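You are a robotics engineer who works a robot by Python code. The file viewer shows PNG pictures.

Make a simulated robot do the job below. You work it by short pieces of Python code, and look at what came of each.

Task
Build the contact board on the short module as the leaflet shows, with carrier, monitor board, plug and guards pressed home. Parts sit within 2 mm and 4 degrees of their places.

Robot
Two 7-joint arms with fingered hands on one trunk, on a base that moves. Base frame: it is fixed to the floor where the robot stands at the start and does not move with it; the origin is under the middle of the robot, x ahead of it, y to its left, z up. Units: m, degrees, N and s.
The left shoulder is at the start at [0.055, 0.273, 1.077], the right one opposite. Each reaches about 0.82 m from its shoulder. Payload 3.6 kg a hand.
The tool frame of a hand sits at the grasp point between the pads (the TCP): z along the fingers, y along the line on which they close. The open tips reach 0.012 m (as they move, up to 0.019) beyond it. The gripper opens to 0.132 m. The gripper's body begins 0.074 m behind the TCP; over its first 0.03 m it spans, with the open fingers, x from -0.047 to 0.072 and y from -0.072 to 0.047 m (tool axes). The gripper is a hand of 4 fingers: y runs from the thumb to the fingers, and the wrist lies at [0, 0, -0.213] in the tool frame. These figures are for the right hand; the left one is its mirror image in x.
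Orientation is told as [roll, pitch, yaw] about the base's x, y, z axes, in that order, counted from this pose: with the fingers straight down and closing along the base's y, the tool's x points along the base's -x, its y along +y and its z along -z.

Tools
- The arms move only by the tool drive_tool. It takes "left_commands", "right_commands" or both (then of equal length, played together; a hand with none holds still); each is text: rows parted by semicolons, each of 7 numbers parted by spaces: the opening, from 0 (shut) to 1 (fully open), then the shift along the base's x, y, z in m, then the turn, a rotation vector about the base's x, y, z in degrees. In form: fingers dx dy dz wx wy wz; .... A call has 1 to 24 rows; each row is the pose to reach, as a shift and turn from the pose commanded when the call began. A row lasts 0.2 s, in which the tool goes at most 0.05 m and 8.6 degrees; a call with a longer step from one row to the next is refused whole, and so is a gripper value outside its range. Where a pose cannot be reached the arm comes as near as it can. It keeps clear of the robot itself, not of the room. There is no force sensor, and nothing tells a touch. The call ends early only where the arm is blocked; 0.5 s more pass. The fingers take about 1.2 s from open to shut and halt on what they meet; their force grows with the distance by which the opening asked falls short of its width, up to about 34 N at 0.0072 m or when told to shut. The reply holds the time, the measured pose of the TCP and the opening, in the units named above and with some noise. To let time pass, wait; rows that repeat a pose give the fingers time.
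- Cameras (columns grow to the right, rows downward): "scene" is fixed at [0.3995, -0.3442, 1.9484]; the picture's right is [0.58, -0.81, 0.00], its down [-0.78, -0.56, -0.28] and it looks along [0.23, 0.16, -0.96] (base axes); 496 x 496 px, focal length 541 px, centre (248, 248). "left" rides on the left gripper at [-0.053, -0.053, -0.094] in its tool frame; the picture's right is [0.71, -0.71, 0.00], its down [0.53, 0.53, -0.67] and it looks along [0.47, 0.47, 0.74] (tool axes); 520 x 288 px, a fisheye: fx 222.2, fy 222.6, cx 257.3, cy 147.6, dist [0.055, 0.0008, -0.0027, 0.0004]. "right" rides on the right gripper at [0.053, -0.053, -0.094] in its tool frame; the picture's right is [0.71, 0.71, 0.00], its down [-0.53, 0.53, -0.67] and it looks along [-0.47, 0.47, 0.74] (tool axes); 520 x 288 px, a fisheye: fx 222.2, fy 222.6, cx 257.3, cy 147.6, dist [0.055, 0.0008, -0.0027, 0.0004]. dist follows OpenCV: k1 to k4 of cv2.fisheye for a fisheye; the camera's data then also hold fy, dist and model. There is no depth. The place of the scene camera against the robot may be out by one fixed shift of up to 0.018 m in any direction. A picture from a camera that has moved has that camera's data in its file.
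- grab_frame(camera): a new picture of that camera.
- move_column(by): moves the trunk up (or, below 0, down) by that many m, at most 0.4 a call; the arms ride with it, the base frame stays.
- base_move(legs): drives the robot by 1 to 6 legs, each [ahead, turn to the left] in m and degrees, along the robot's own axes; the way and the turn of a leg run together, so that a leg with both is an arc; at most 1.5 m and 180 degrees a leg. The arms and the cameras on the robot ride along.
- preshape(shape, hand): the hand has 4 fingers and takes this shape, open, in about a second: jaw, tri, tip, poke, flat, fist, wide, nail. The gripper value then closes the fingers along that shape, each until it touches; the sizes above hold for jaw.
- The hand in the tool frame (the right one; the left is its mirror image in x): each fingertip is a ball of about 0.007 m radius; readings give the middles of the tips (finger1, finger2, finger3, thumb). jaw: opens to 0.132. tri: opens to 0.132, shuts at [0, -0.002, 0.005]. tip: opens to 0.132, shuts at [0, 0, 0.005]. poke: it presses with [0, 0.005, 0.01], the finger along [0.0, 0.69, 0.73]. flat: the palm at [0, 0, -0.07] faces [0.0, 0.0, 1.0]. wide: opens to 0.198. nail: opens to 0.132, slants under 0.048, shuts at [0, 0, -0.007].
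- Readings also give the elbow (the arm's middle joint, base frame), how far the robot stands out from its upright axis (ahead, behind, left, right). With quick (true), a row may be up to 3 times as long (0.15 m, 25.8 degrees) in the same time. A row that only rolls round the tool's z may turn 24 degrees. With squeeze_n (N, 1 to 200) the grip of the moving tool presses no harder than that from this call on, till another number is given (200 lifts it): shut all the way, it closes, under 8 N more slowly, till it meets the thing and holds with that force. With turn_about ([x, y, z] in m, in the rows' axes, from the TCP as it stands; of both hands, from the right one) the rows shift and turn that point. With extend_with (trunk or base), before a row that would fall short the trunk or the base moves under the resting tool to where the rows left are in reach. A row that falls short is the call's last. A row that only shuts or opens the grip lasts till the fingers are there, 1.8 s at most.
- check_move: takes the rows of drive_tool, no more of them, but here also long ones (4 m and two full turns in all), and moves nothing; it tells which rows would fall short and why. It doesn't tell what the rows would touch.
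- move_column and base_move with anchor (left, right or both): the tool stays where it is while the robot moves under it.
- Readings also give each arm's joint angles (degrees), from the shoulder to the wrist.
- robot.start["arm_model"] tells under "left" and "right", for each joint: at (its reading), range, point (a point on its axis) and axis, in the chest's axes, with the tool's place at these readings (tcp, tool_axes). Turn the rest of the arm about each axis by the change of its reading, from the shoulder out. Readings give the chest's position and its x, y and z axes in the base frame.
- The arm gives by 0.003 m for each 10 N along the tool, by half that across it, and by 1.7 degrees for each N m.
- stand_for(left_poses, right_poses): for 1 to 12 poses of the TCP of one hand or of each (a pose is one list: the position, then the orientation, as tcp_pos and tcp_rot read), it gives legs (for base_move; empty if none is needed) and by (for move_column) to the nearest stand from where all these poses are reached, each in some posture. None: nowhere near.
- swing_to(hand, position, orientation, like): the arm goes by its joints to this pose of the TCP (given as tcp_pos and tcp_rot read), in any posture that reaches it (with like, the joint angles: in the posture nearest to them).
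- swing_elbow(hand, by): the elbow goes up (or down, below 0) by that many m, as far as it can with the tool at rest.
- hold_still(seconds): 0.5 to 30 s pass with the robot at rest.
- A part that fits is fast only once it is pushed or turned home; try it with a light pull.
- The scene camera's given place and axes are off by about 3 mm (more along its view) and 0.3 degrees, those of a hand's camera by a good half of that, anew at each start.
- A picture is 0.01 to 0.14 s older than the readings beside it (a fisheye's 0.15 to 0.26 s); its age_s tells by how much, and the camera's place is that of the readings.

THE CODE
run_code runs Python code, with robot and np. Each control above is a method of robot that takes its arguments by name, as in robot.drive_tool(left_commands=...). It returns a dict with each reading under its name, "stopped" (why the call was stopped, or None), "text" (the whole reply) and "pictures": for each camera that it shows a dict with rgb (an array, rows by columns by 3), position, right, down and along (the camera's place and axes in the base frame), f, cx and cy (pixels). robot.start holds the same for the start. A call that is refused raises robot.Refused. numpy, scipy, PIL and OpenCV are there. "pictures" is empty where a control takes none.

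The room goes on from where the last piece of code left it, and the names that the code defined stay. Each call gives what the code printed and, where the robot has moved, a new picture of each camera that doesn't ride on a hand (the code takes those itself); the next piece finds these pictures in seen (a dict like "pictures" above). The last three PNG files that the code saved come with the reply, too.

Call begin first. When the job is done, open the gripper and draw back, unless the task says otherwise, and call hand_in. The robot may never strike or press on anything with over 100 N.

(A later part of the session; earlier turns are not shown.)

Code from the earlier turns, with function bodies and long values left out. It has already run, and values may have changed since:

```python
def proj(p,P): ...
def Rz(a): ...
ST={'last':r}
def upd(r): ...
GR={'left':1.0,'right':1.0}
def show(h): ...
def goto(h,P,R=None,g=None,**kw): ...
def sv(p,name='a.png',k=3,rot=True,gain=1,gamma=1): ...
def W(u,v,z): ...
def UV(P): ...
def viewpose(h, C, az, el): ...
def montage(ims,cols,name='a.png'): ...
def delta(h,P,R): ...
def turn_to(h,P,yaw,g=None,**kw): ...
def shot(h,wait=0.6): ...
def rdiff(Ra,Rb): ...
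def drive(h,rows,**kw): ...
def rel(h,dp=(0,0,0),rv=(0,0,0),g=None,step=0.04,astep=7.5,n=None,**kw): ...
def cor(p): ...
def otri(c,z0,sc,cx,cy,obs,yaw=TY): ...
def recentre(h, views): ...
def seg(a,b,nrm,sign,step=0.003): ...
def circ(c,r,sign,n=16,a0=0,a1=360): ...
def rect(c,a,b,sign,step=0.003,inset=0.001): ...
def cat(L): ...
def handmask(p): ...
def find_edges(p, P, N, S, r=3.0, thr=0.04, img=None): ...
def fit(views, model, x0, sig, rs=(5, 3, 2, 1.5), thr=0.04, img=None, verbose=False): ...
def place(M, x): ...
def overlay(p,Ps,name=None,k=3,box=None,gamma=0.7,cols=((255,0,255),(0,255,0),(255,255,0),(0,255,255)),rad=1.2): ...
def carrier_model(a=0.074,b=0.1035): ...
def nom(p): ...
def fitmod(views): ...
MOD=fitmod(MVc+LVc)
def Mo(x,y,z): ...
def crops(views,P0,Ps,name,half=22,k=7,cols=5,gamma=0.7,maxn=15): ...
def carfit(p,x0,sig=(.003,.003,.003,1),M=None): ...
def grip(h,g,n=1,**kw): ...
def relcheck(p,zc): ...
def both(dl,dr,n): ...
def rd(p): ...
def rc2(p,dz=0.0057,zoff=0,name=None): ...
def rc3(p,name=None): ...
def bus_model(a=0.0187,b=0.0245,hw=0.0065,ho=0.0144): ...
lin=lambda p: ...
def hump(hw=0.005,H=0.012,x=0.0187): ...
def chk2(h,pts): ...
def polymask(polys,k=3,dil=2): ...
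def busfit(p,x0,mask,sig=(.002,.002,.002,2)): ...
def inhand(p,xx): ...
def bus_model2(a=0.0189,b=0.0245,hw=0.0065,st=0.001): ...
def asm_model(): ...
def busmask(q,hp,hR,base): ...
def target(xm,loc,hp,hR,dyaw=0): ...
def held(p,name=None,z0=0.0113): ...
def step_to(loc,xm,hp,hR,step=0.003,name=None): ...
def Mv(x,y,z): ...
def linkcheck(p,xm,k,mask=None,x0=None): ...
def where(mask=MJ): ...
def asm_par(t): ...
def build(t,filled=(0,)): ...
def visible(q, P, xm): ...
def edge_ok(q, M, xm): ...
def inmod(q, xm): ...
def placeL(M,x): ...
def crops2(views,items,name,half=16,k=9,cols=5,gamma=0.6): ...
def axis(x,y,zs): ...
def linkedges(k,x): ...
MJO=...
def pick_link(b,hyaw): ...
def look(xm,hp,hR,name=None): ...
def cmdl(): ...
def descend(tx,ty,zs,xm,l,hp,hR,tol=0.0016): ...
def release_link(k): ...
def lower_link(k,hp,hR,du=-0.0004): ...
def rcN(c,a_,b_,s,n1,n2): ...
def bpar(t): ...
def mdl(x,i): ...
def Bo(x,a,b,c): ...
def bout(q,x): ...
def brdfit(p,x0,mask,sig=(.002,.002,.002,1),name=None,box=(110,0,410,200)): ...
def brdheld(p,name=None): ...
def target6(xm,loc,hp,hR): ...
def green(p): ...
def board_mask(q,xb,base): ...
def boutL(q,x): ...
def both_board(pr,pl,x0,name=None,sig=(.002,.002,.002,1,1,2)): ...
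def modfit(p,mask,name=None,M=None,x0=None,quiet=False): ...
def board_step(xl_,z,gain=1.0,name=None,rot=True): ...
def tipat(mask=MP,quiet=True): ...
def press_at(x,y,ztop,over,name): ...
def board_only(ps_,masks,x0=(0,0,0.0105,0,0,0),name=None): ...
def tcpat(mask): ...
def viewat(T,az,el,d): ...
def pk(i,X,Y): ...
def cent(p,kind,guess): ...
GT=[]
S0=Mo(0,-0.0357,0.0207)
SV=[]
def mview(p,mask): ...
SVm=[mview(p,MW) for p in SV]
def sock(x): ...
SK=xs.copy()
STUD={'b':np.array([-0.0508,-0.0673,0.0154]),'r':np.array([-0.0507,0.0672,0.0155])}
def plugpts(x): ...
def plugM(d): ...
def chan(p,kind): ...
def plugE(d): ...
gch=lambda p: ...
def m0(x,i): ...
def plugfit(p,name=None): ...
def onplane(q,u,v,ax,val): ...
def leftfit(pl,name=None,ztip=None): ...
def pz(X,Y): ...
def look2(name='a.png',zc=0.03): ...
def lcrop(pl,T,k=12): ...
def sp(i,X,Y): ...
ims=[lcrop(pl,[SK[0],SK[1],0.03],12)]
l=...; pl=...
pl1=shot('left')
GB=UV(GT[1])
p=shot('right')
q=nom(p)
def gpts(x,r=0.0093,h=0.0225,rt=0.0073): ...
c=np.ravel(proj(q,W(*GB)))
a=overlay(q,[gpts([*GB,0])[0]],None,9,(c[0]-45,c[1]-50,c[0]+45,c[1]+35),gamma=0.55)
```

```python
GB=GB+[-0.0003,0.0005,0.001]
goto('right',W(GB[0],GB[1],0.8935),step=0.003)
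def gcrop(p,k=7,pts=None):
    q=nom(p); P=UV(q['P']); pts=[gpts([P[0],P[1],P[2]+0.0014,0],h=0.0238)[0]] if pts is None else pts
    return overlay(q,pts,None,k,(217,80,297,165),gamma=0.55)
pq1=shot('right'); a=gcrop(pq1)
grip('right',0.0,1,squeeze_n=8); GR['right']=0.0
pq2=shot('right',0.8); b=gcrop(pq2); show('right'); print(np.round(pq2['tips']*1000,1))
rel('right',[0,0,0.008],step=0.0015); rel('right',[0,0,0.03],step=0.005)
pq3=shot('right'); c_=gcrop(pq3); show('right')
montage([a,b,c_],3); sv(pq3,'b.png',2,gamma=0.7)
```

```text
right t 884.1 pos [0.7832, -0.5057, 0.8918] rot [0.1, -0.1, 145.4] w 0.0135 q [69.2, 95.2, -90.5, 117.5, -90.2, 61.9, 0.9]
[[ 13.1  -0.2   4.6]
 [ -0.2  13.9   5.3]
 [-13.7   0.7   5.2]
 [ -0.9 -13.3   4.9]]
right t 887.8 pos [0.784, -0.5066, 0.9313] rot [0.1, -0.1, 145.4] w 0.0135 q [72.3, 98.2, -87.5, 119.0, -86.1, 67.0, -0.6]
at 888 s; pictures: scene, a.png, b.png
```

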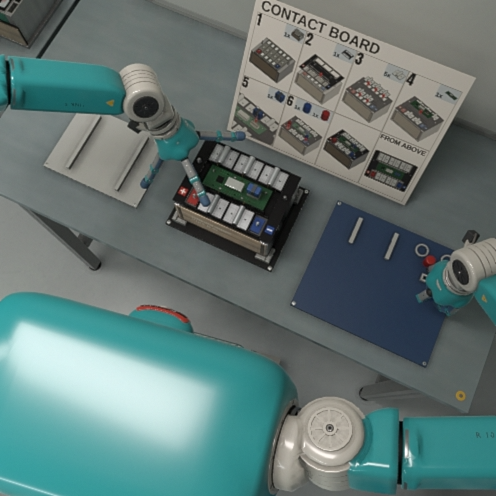

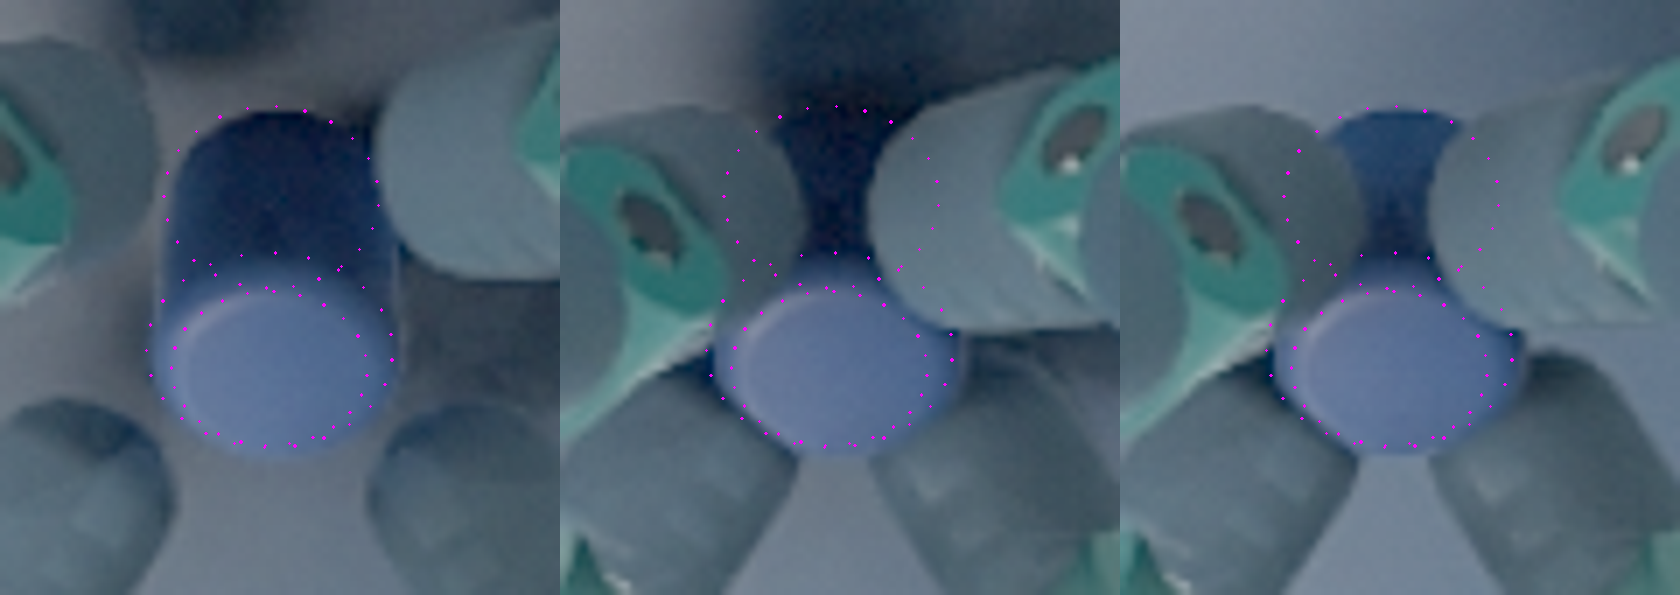

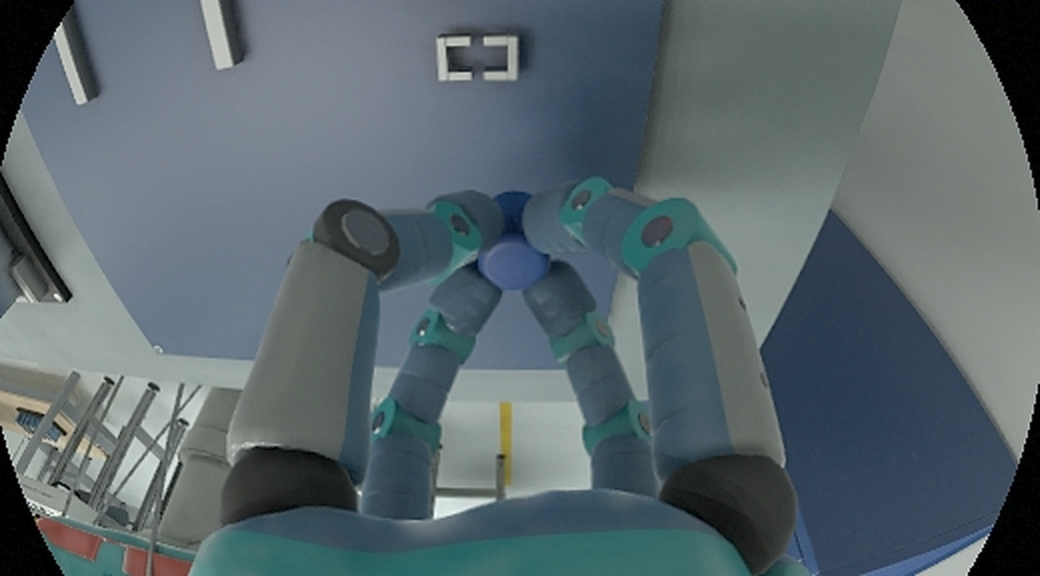

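```python
PL2,RL2=viewpose('left',Mo(-0.0508,0.165,0.086),279.66,26)
goto('left',PL2,RL2,step=0.012)
goto('right',W(GB[0],GB[1],1.04),step=0.02)
S=STUD['b']
goto('right',Mo(S[0],S[1],0.075),[0,0,144.66],step=0.025)
goto('right',Mo(S[0],S[1],0.0495),step=0.006)
pl=shot('left'); qlm=leftfit(pl)
MG=polymask([[(340,864),(345,680),(355,480),(385,410),(440,345),(465,305),(520,295),(580,315),(645,300),(715,280),(760,285),(800,285),(830,275),(890,260),(975,295),(1040,298),(1105,385),(1140,470),(1180,700),(1195,864)]])
def lookG(k,name='a.png',mask=None,zb=None):
    S=STUD[k]; mask=MG if mask is None else mask
    p=shot('right'); xm=modfit(p,mask,quiet=True); qm=inmod(nom(p),xm); qm['mask']=mask
    l=Rz(xm[3]).T@(nom(p)['P']-W(*xm[:3]))
    print('TCP',np.round(l*1000,2),'cmd',np.round(cmdl()*1000,2),'w',ST['last']['right_grip_width'])
    pl=shot('left',0); c=np.ravel(proj(qlm,np.array([S[0],S[1],0.02])))
    st=cat([circ(S,0.0022,1,10),circ([S[0],S[1],0.004],0.003,1,12)])[0]
    a=overlay(qm,[st,rcN((S[0],S[1],0.004),0.0155,0.0098,1,14,10)[0]],None,9,(212,55,302,155),gamma=0.55)
    b=overlay(pl,[],None,14,(c[0]-28,c[1]-24,c[0]+29,c[1]+40),gamma=0.6)
    montage([a,b],2,name); return p,pl,l
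p,pl,l=lookG('b'); modfit(p,MG,'b.png')
```

```text
module off [ 0.55 -1.29 -2.55 -0.94] 102 77 [0.13 0.2  0.16 0.08]
TCP [-49.9  -66.24  49.68] cmd [-50.8 -67.3  49.5] w 0.0134
module off [-0.89 -1.07 -0.18 -0.01] 82 77 [0.07 0.05 0.07 0.04]
at 897 s; pictures: scene, a.png, b.png
```

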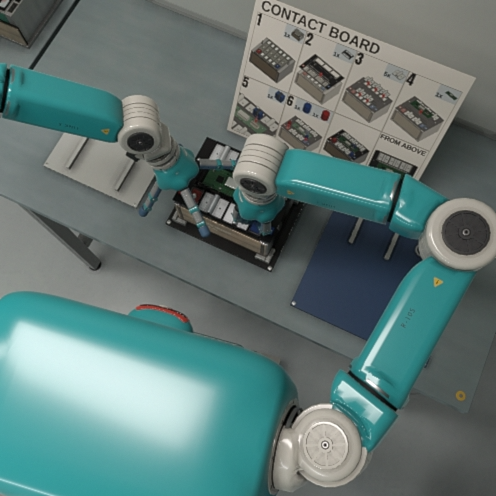

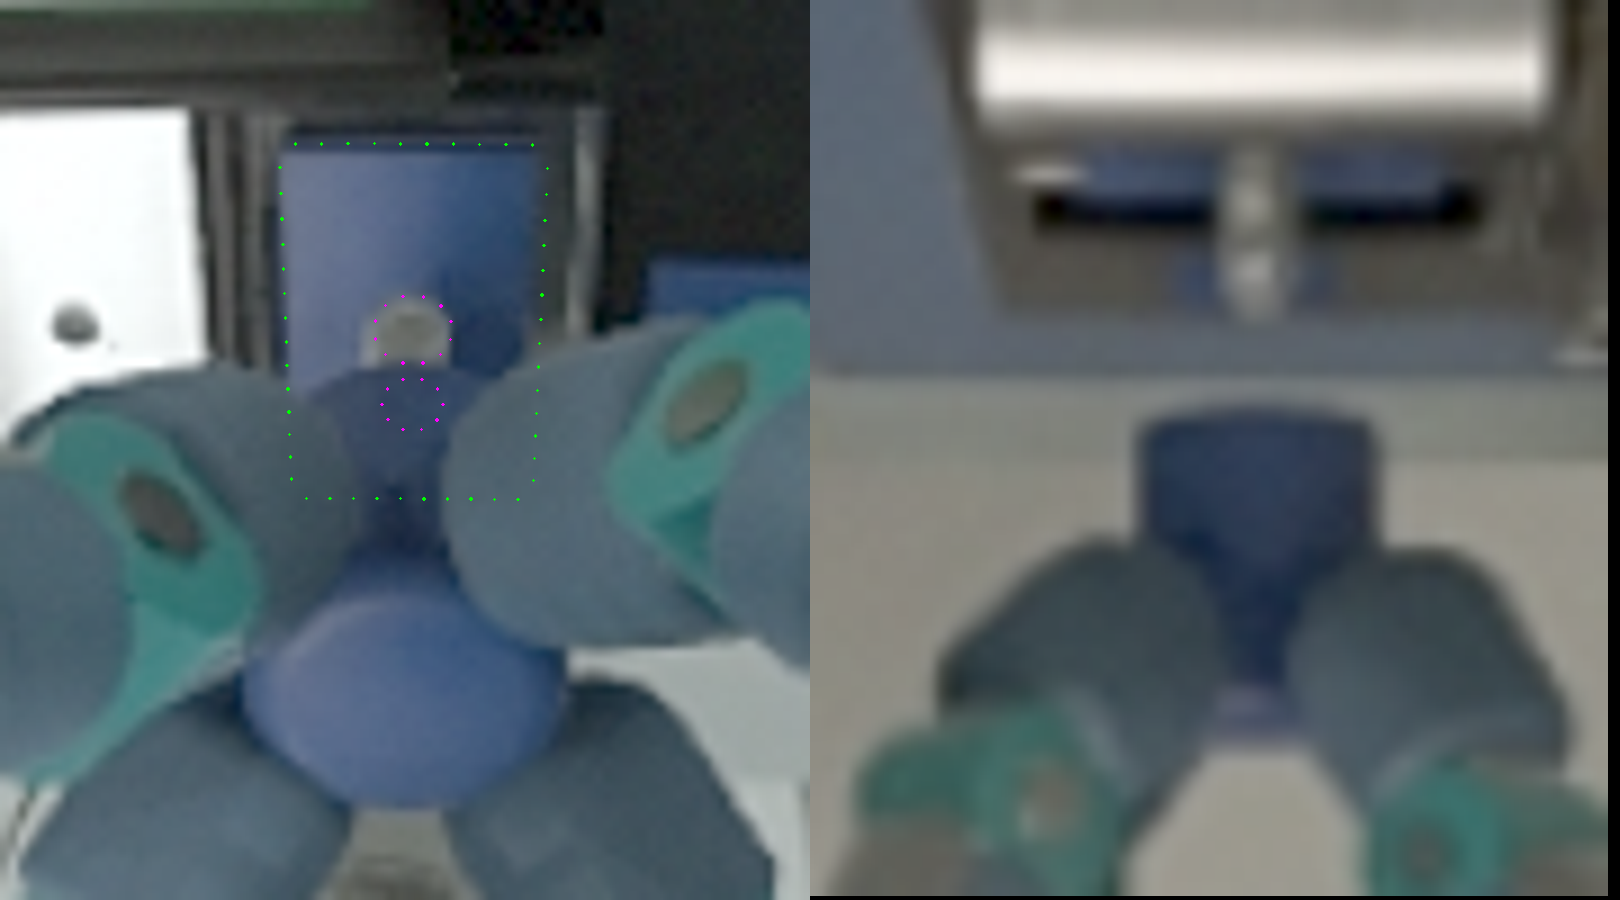

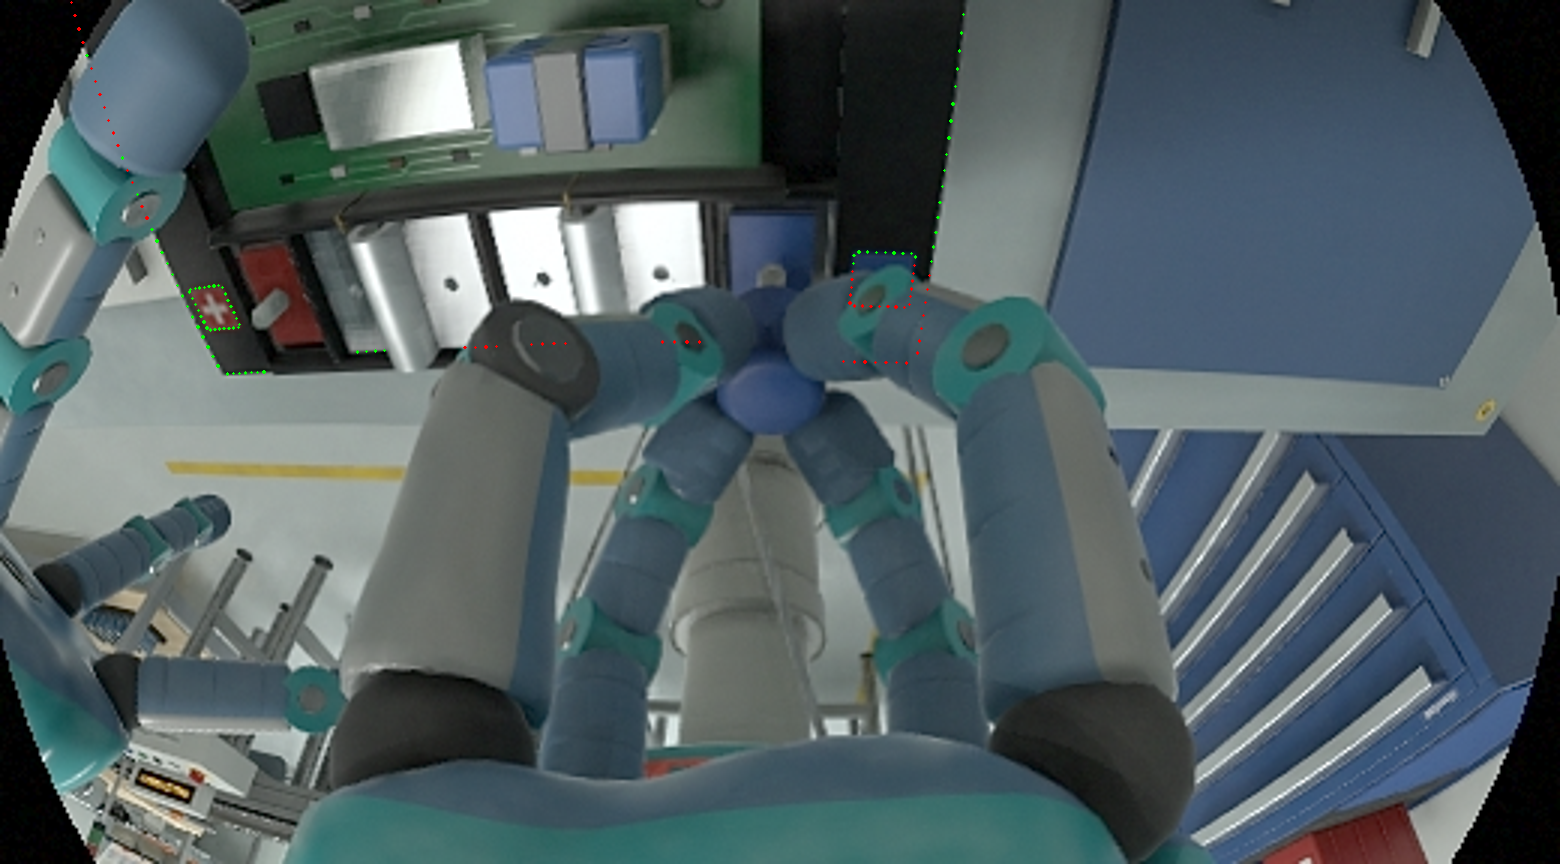

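```python
rel('right',Mv(0,-0.00015,-0.010),step=0.002)
p,pl,l=lookG('b')
```

```text
TCP [-49.28 -66.49  39.59] cmd [-50.8  -67.45  39.5 ] w 0.0135
at 899 s; pictures: scene, a.png
```

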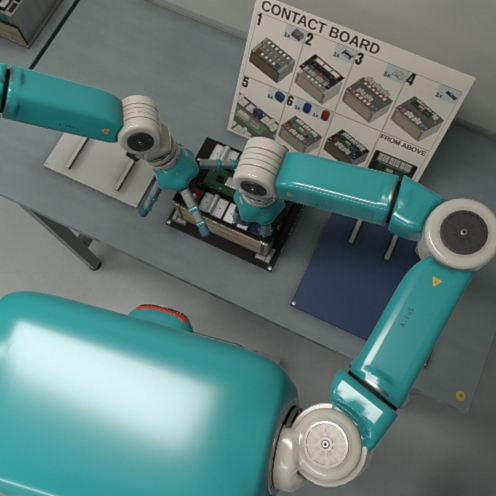

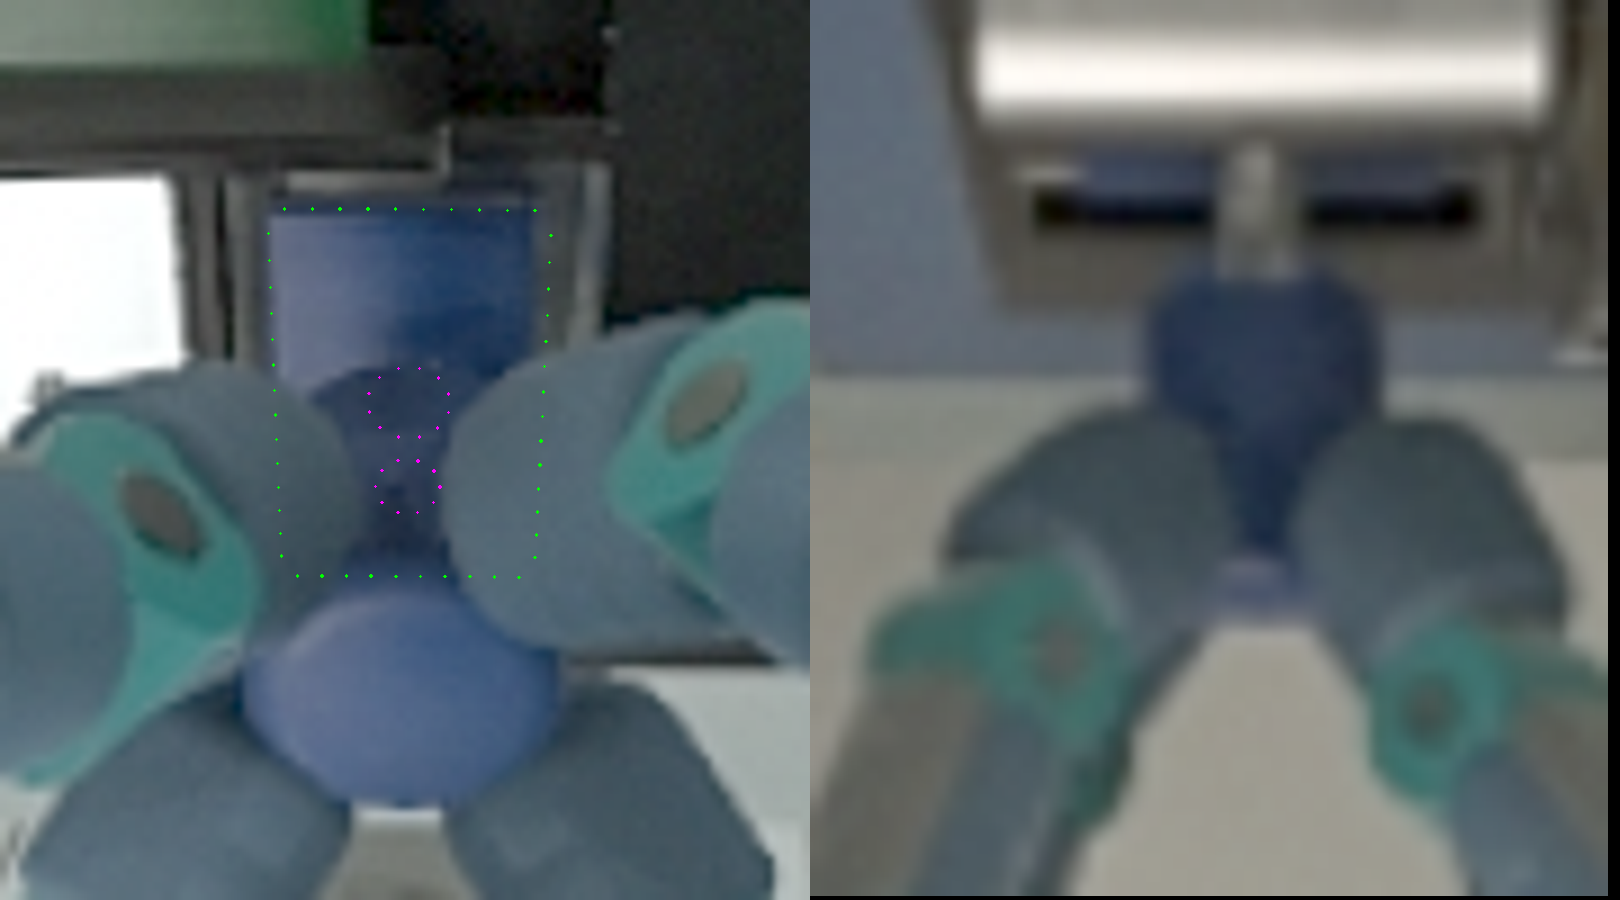

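```python
rel('right',Mv(-0.0006,0,-0.0005),step=0.001); rel('right',Mv(0,0,-0.0055),step=0.001)
p,pl,l=lookG('b')
```

```text
TCP [-49.53 -66.86  34.59] cmd [-51.4  -67.45  33.5 ] w 0.0143
at 902 s; pictures: scene, a.png
```

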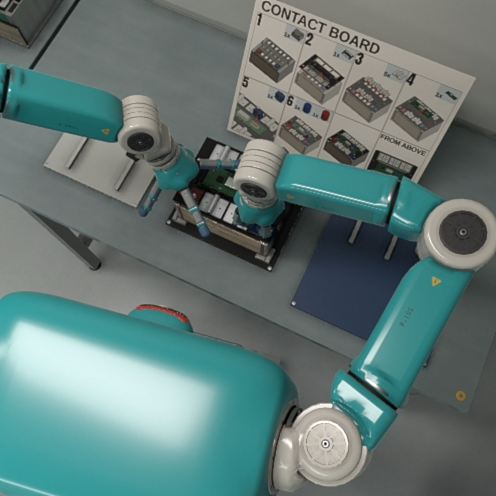

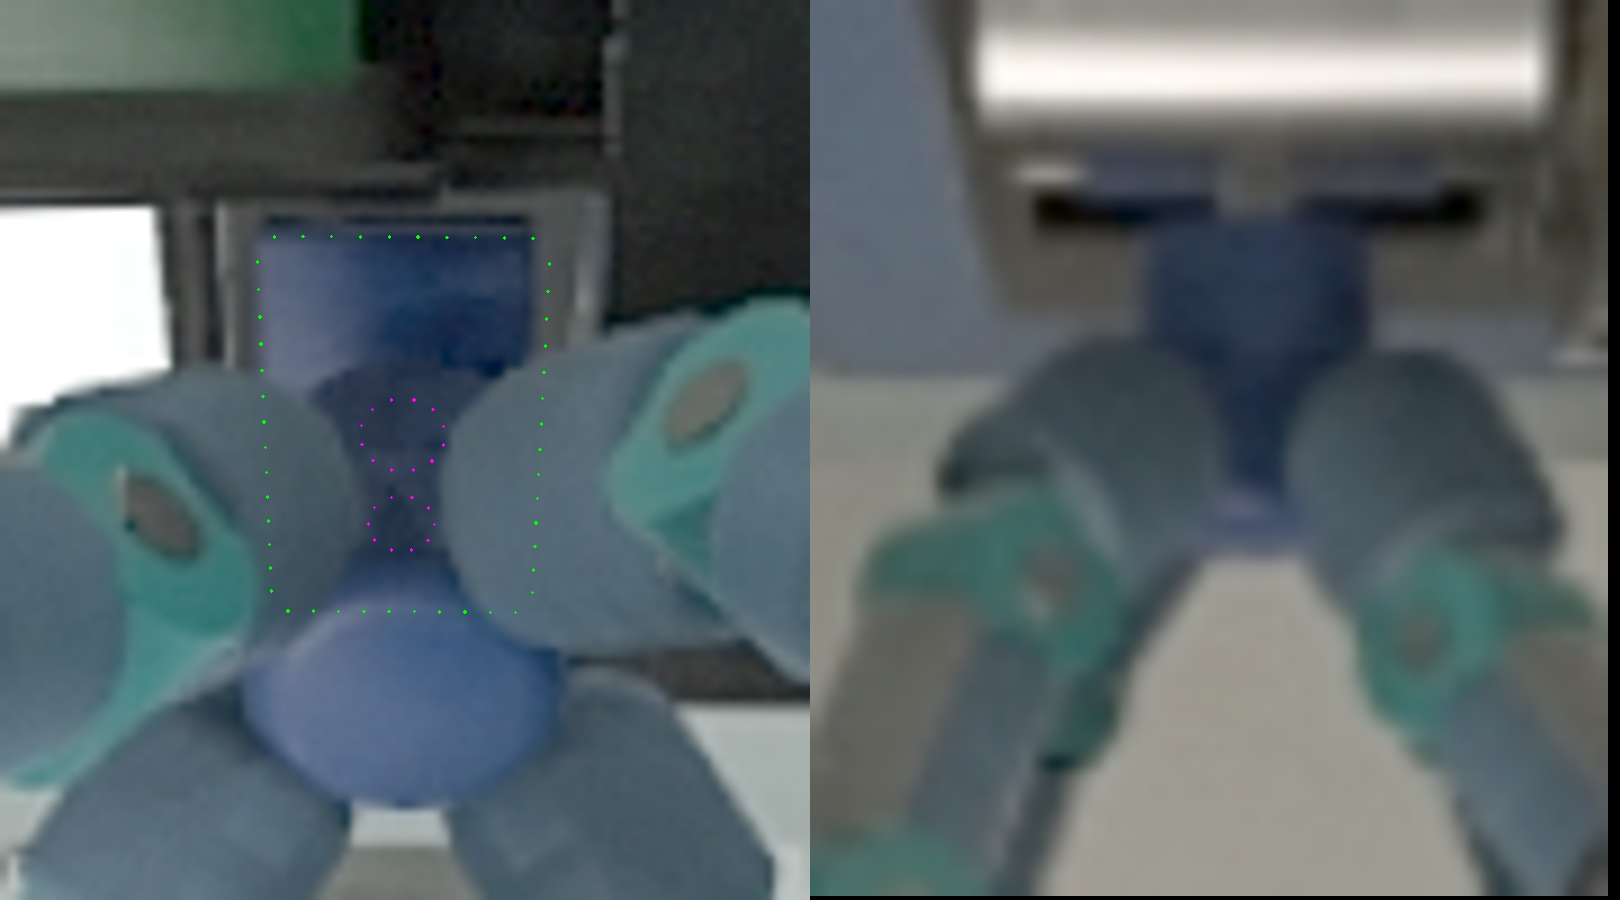

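```python
rel('right',Mv(0,0.0002,-0.0045),step=0.001)
p,pl,l=lookG('b','b.png')
rel('right',Mv(0,0,-0.004),step=0.001)
p,pl,l=lookG('b')
```

```text
TCP [-49.76 -66.69  29.44] cmd [-51.4  -67.25  29.  ] w 0.0146
TCP [-50.35 -66.04  26.63] cmd [-51.4  -67.25  25.  ] w 0.0147
at 906 s; pictures: scene, b.png, a.png
```

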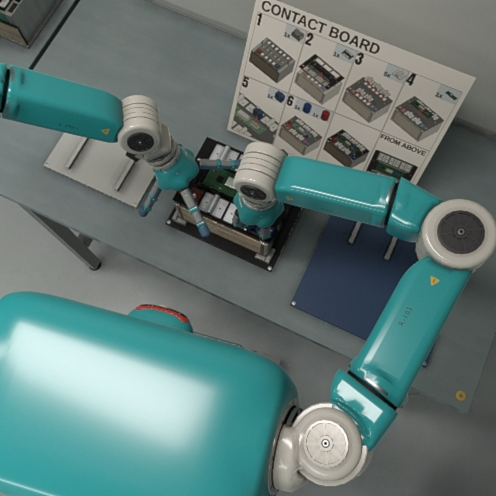

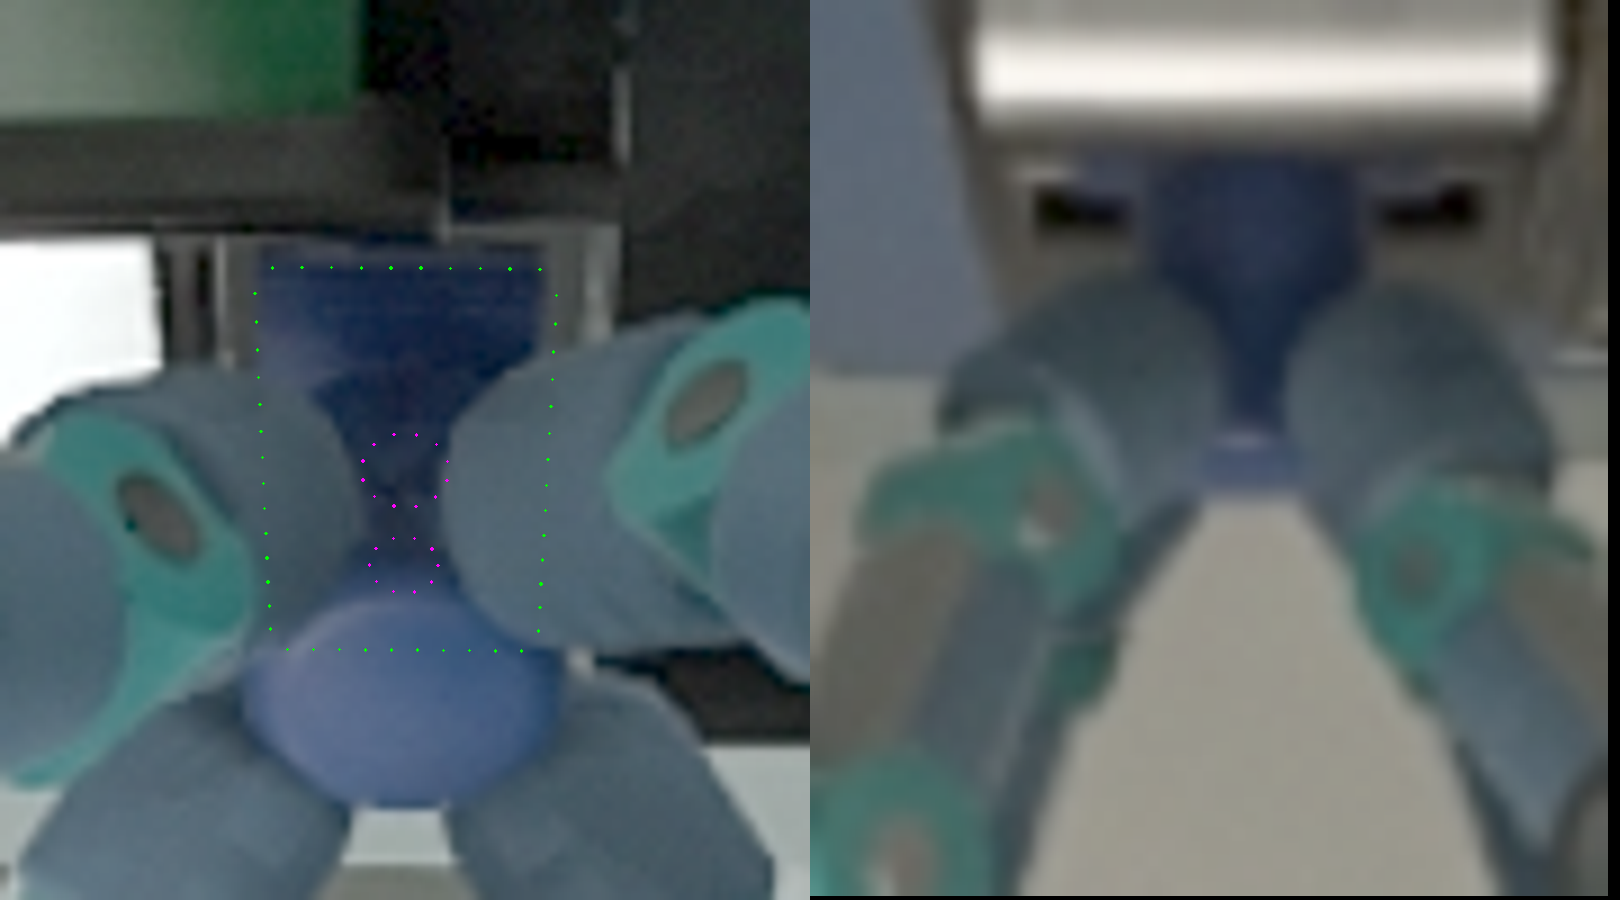

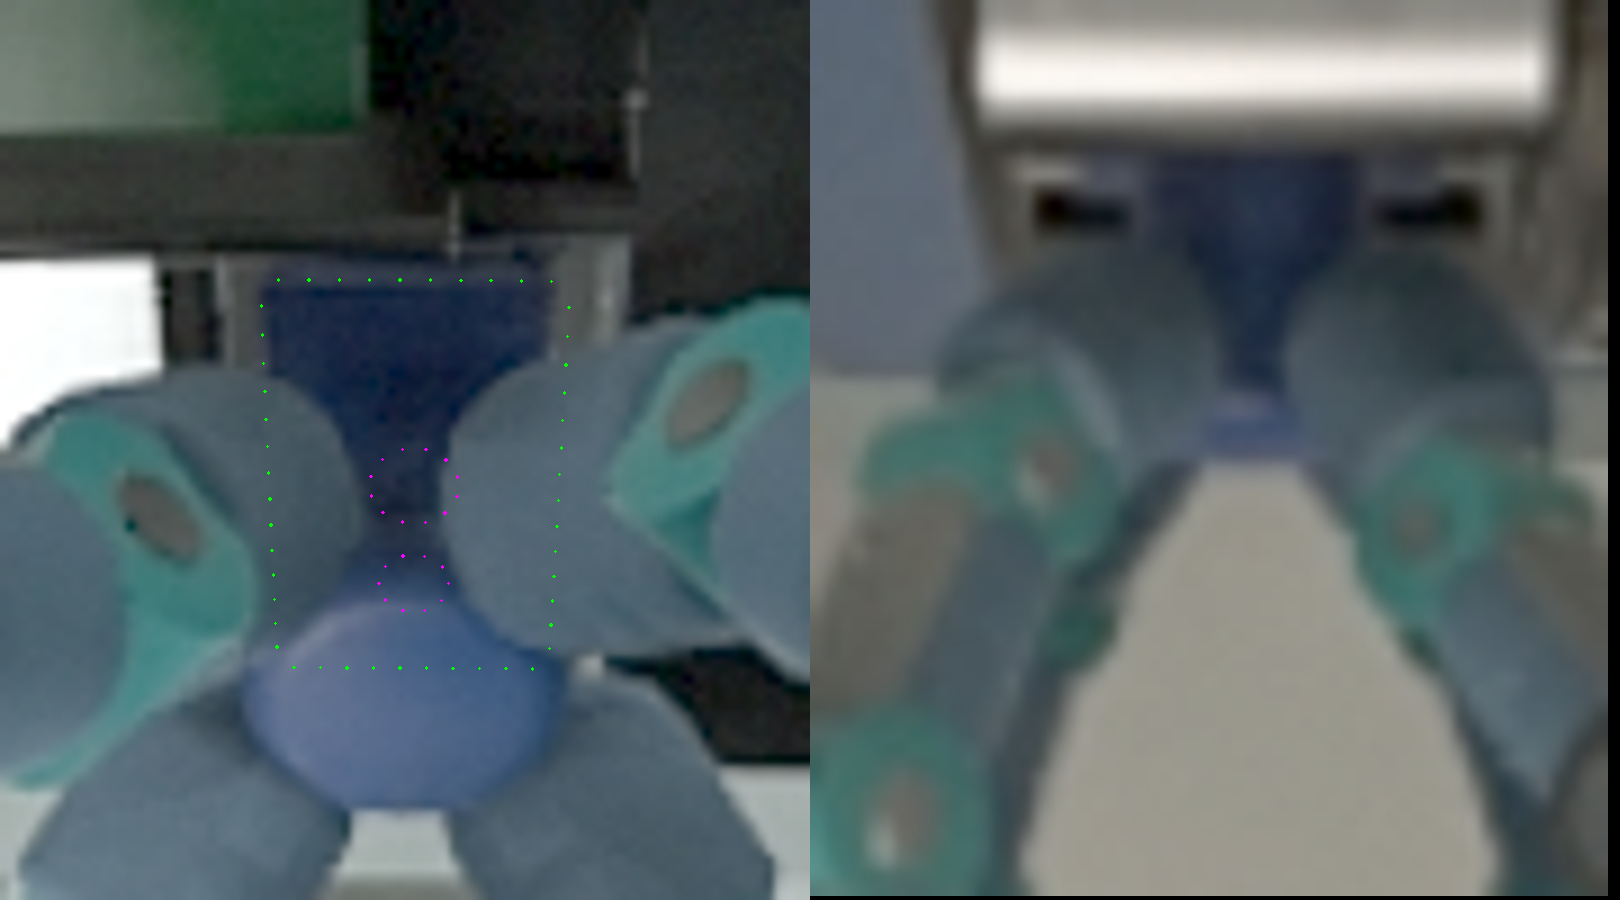

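```python
def letgo(g1=0.15,g2=0.21):
    grip('right',g1,2); GR['right']=g1; upd(robot.hold_still(seconds=0.8))
    grip('right',g2,2); GR['right']=g2; upd(robot.hold_still(seconds=0.6))
rel('right',Mv(0,-0.0003,0.0012),step=0.001)
letgo()
p,pl,l=lookG('b','b.png')
rel('right',Mv(0,0,0.016),step=0.003); rel('right',Mv(0,0,0.03),step=0.01)
goto('right',Mo(S[0],S[1]-0.03,0.14),step=0.02)
upd(robot.preshape(shape='poke',hand='right')); GR['right']=1.0
turn_to('right',Mo(S[0],S[1]-0.03,0.14),279.66)
ztop=0.0285
goto('right',Mo(S[0]+0.0015,S[1],ztop+0.04),[0,0,279.66],step=0.02)
goto('right',Mo(S[0]+0.0015,S[1],ztop+0.018),step=0.006)
p0,xm,l=tipat(quiet=False); pl=shot('left',0)
montage([overlay(p0,[],None,5,(190,50,340,170)),lcrop(pl,[S[0],S[1],0.02])],2)
```

```text
TCP [-50.35 -66.29  26.78] cmd [-51.4  -67.55  26.2 ] w 0.0265
module off [-0.74 -0.09  0.46  0.01] 83 81 [0.08 0.06 0.07 0.05]
   tip ball at [-48.1 -67.6  41.4] TCP cmd [-49.3 -67.3  46.5] read [-49.7 -67.9  46.5] tip in tool [-0.0004  0.0005  0.0046]
at 924 s; pictures: scene, b.png, a.png
```

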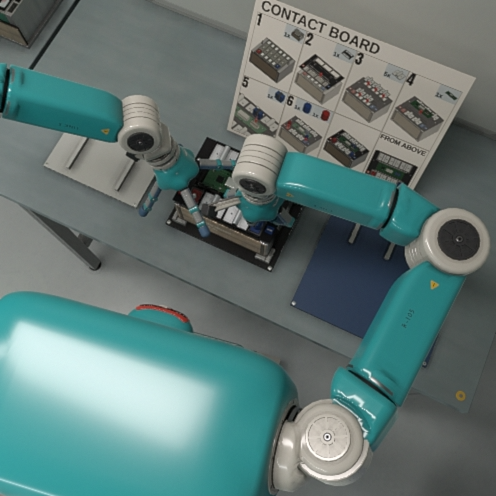

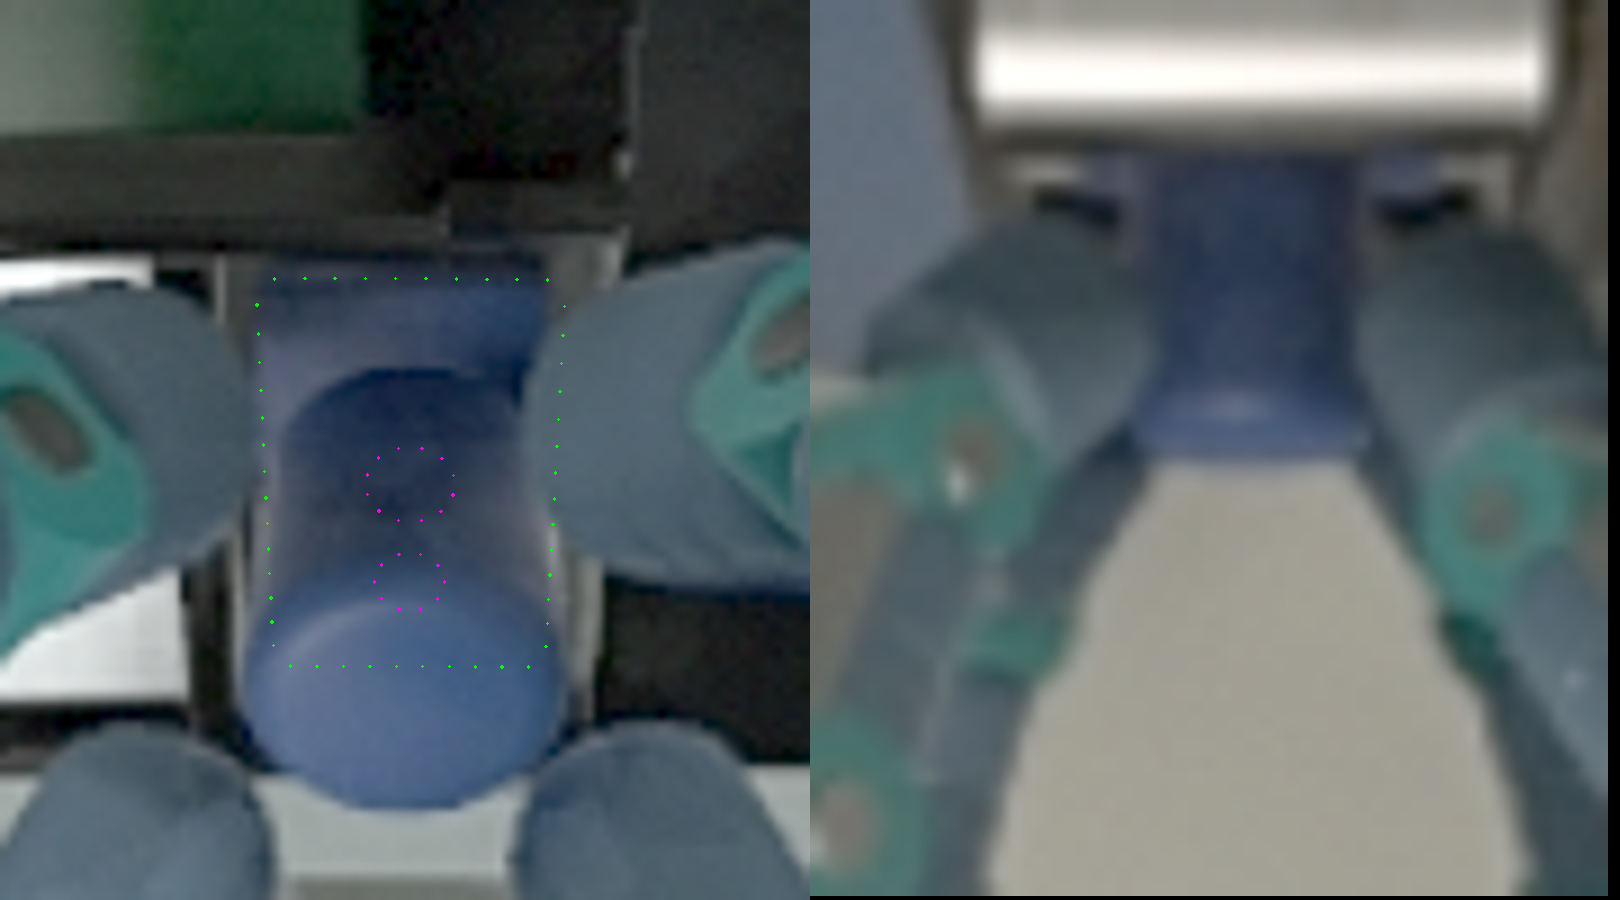

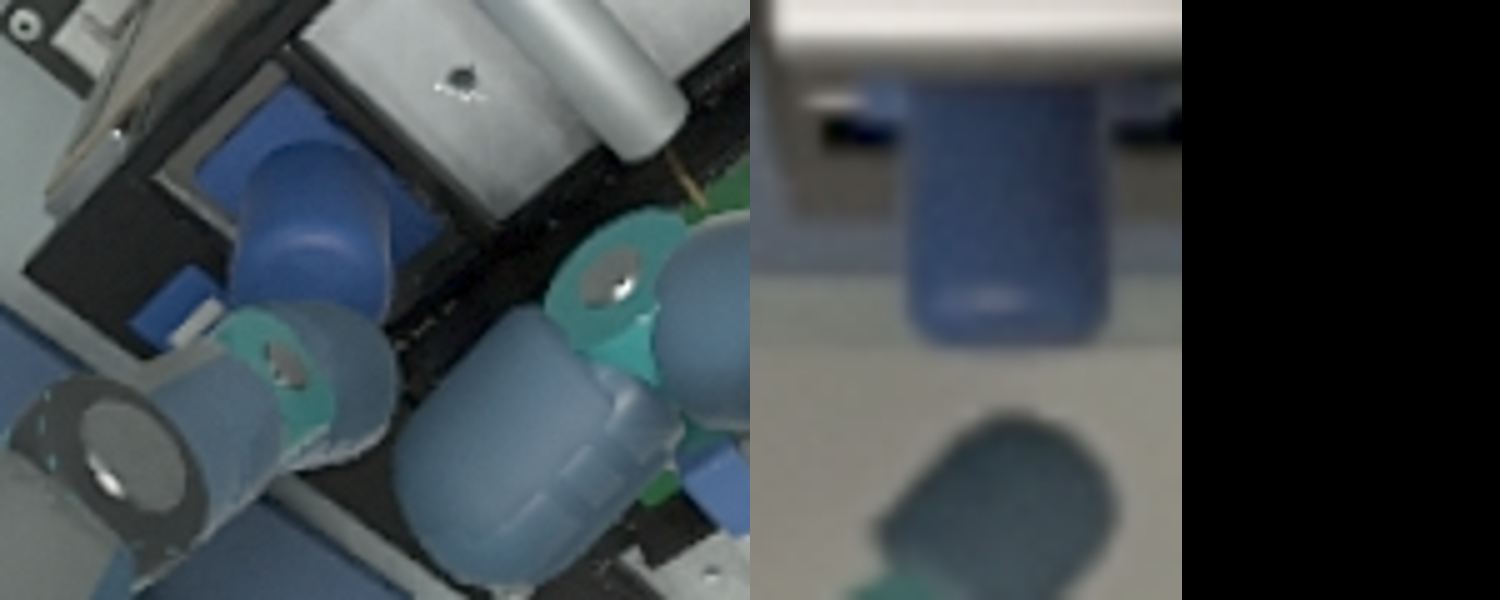

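```python
def pressG(S,z0):
    ims=[]; ims2=[]
    for o in (-0.002,0.001,0.005,0.010):
        rel('right',Mv(0,0,z0-o-cmdl()[2]),step=0.0015); p2=shot('right',0.5); pl=shot('left',0)
        print('cmd',np.round(cmdl()*1000,1),'read',np.round(Rz(MOD[3]).T@(cor(p2)['P']-Mo(0,0,0))*1000,1),p2['tips'][3])
        ims.append(lcrop(pl,[S[0],S[1],0.02],10)); ims2.append(overlay(p2,[],None,4,(205,55,305,145)))
    rel('right',Mv(0,0,z0+0.001-cmdl()[2]),step=0.002); rel('right',Mv(0,0,0.016),step=0.004)
    p3=shot('right'); pl=shot('left',0)
    ims.append(lcrop(pl,[S[0],S[1],0.02],10)); ims2.append(overlay(p3,[],None,4,(205,55,305,145)))
    montage(ims,5,'a.png'); montage(ims2,3,'b.png')
rel('right',Mv(-0.0003,0,-0.002),step=0.002)
pressG(S,0.0389)
```

```text
cmd [-49.6 -67.3  40.9] read [-48.6 -66.5  40.5] [-0.0004  0.0005  0.0046]
cmd [-49.6 -67.3  37.9] read [-48.8 -67.9  38.6] [0.0004 0.0004 0.0043]
cmd [-49.6 -67.3  33.9] read [-49.6 -66.9  37.8] [-0.0006  0.0011  0.0047]
cmd [-49.6 -67.3  28.9] read [-50.6 -67.   36.5] [0.0002 0.0029 0.004 ]
at 933 s; pictures: scene, a.png, b.png
```

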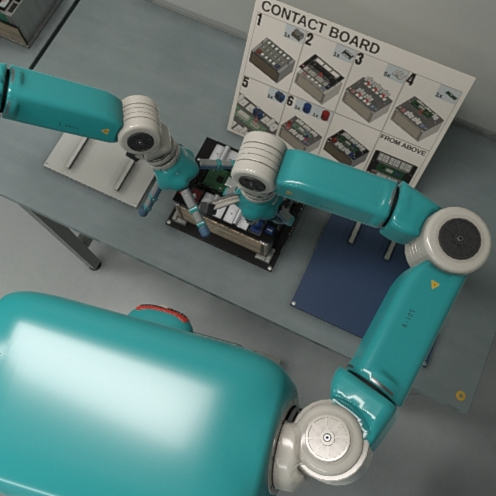

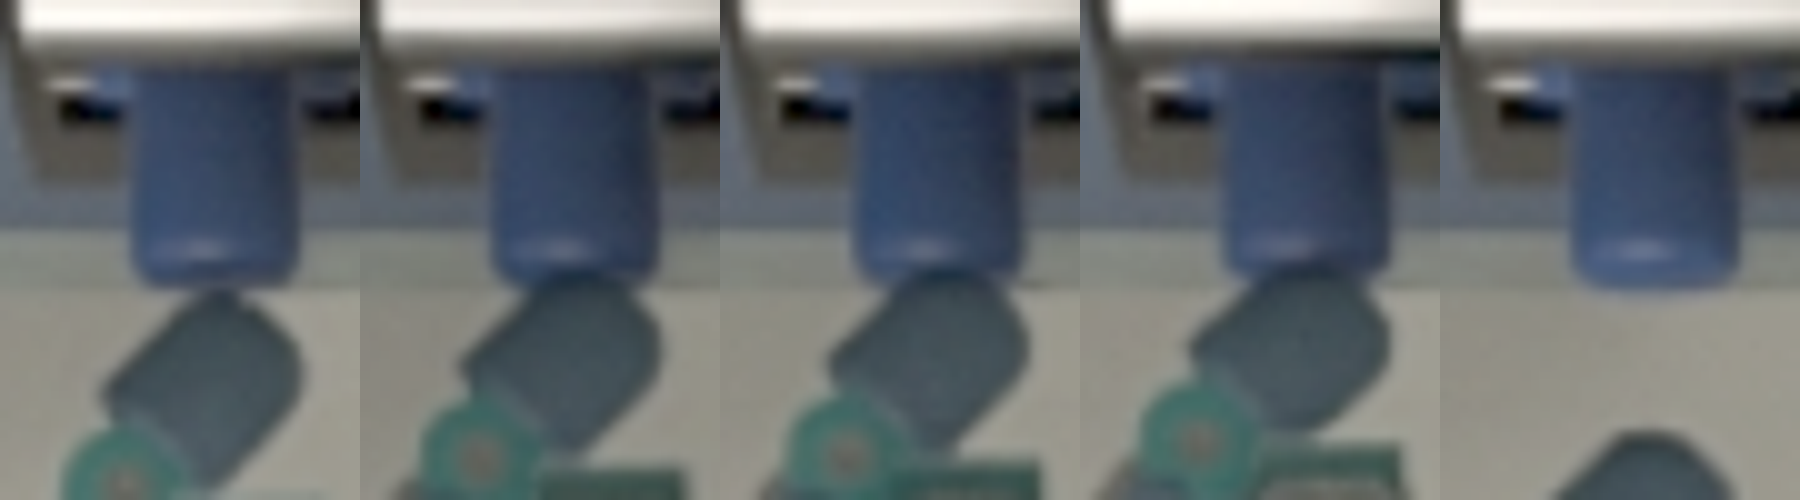

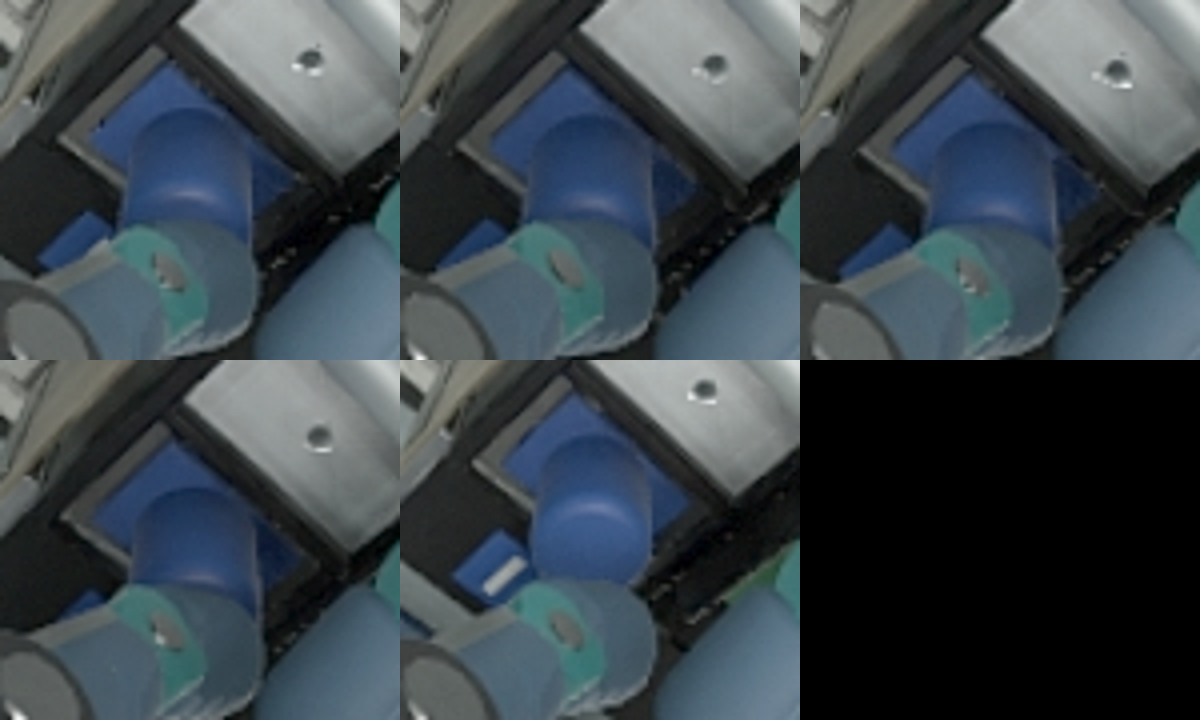

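```python
def pullG(k,dy=-0.03):
    S=STUD[k]
    goto('right',Mo(S[0],S[1]+dy,0.14),step=0.02)
    turn_to('right',Mo(S[0],S[1]+dy,0.14),144.66)
    upd(robot.preshape(shape='jaw',hand='right')); GR['right']=1.0
    grip('right',0.21,2); GR['right']=0.21
    goto('right',Mo(S[0]-0.0004,S[1],0.065),step=0.02); goto('right',Mo(S[0]-0.0004,S[1],0.044),step=0.005)
    p,pl,l=lookG(k,'c.png',MJO)
    d=np.array([S[0]+0.0005-l[0],S[1]+0.0008-l[1],0]); assert np.abs(d).max()<0.003
    rel('right',Mv(*d),step=0.002); rel('right',Mv(0,0,0.0265-l[2]),step=0.003)
    p,pl,l=lookG(k,'c.png',MJO); ims=[lcrop(pl,[S[0],S[1],0.02],12)]
    grip('right',0.0,1,squeeze_n=8); GR['right']=0.0
    p,pl,l=lookG(k,'c.png'); ims.append(lcrop(pl,[S[0],S[1],0.02],12))
    for j in range(2):
        rel('right',Mv(0,0,0.0012),step=0.0006)
        p,pl,l=lookG(k,'b.png'); ims.append(lcrop(pl,[S[0],S[1],0.02],12))
    montage(ims,4,'a.png')
pullG('b')
```

```text
TCP [-50.38 -66.12  43.54] cmd [-51.2 -67.3  44. ] w 0.0273
TCP [-50.87 -66.5   26.35] cmd [-51.12 -67.68  26.96] w 0.0273
TCP [-50.49 -66.9   26.26] cmd [-51.12 -67.68  26.96] w 0.0137
TCP [-50.23 -67.01  26.61] cmd [-51.12 -67.68  28.16] w 0.0137
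TCP [-50.31 -67.02  26.89] cmd [-51.12 -67.68  29.36] w 0.0137
at 953 s; pictures: scene, c.png, b.png, a.png
```

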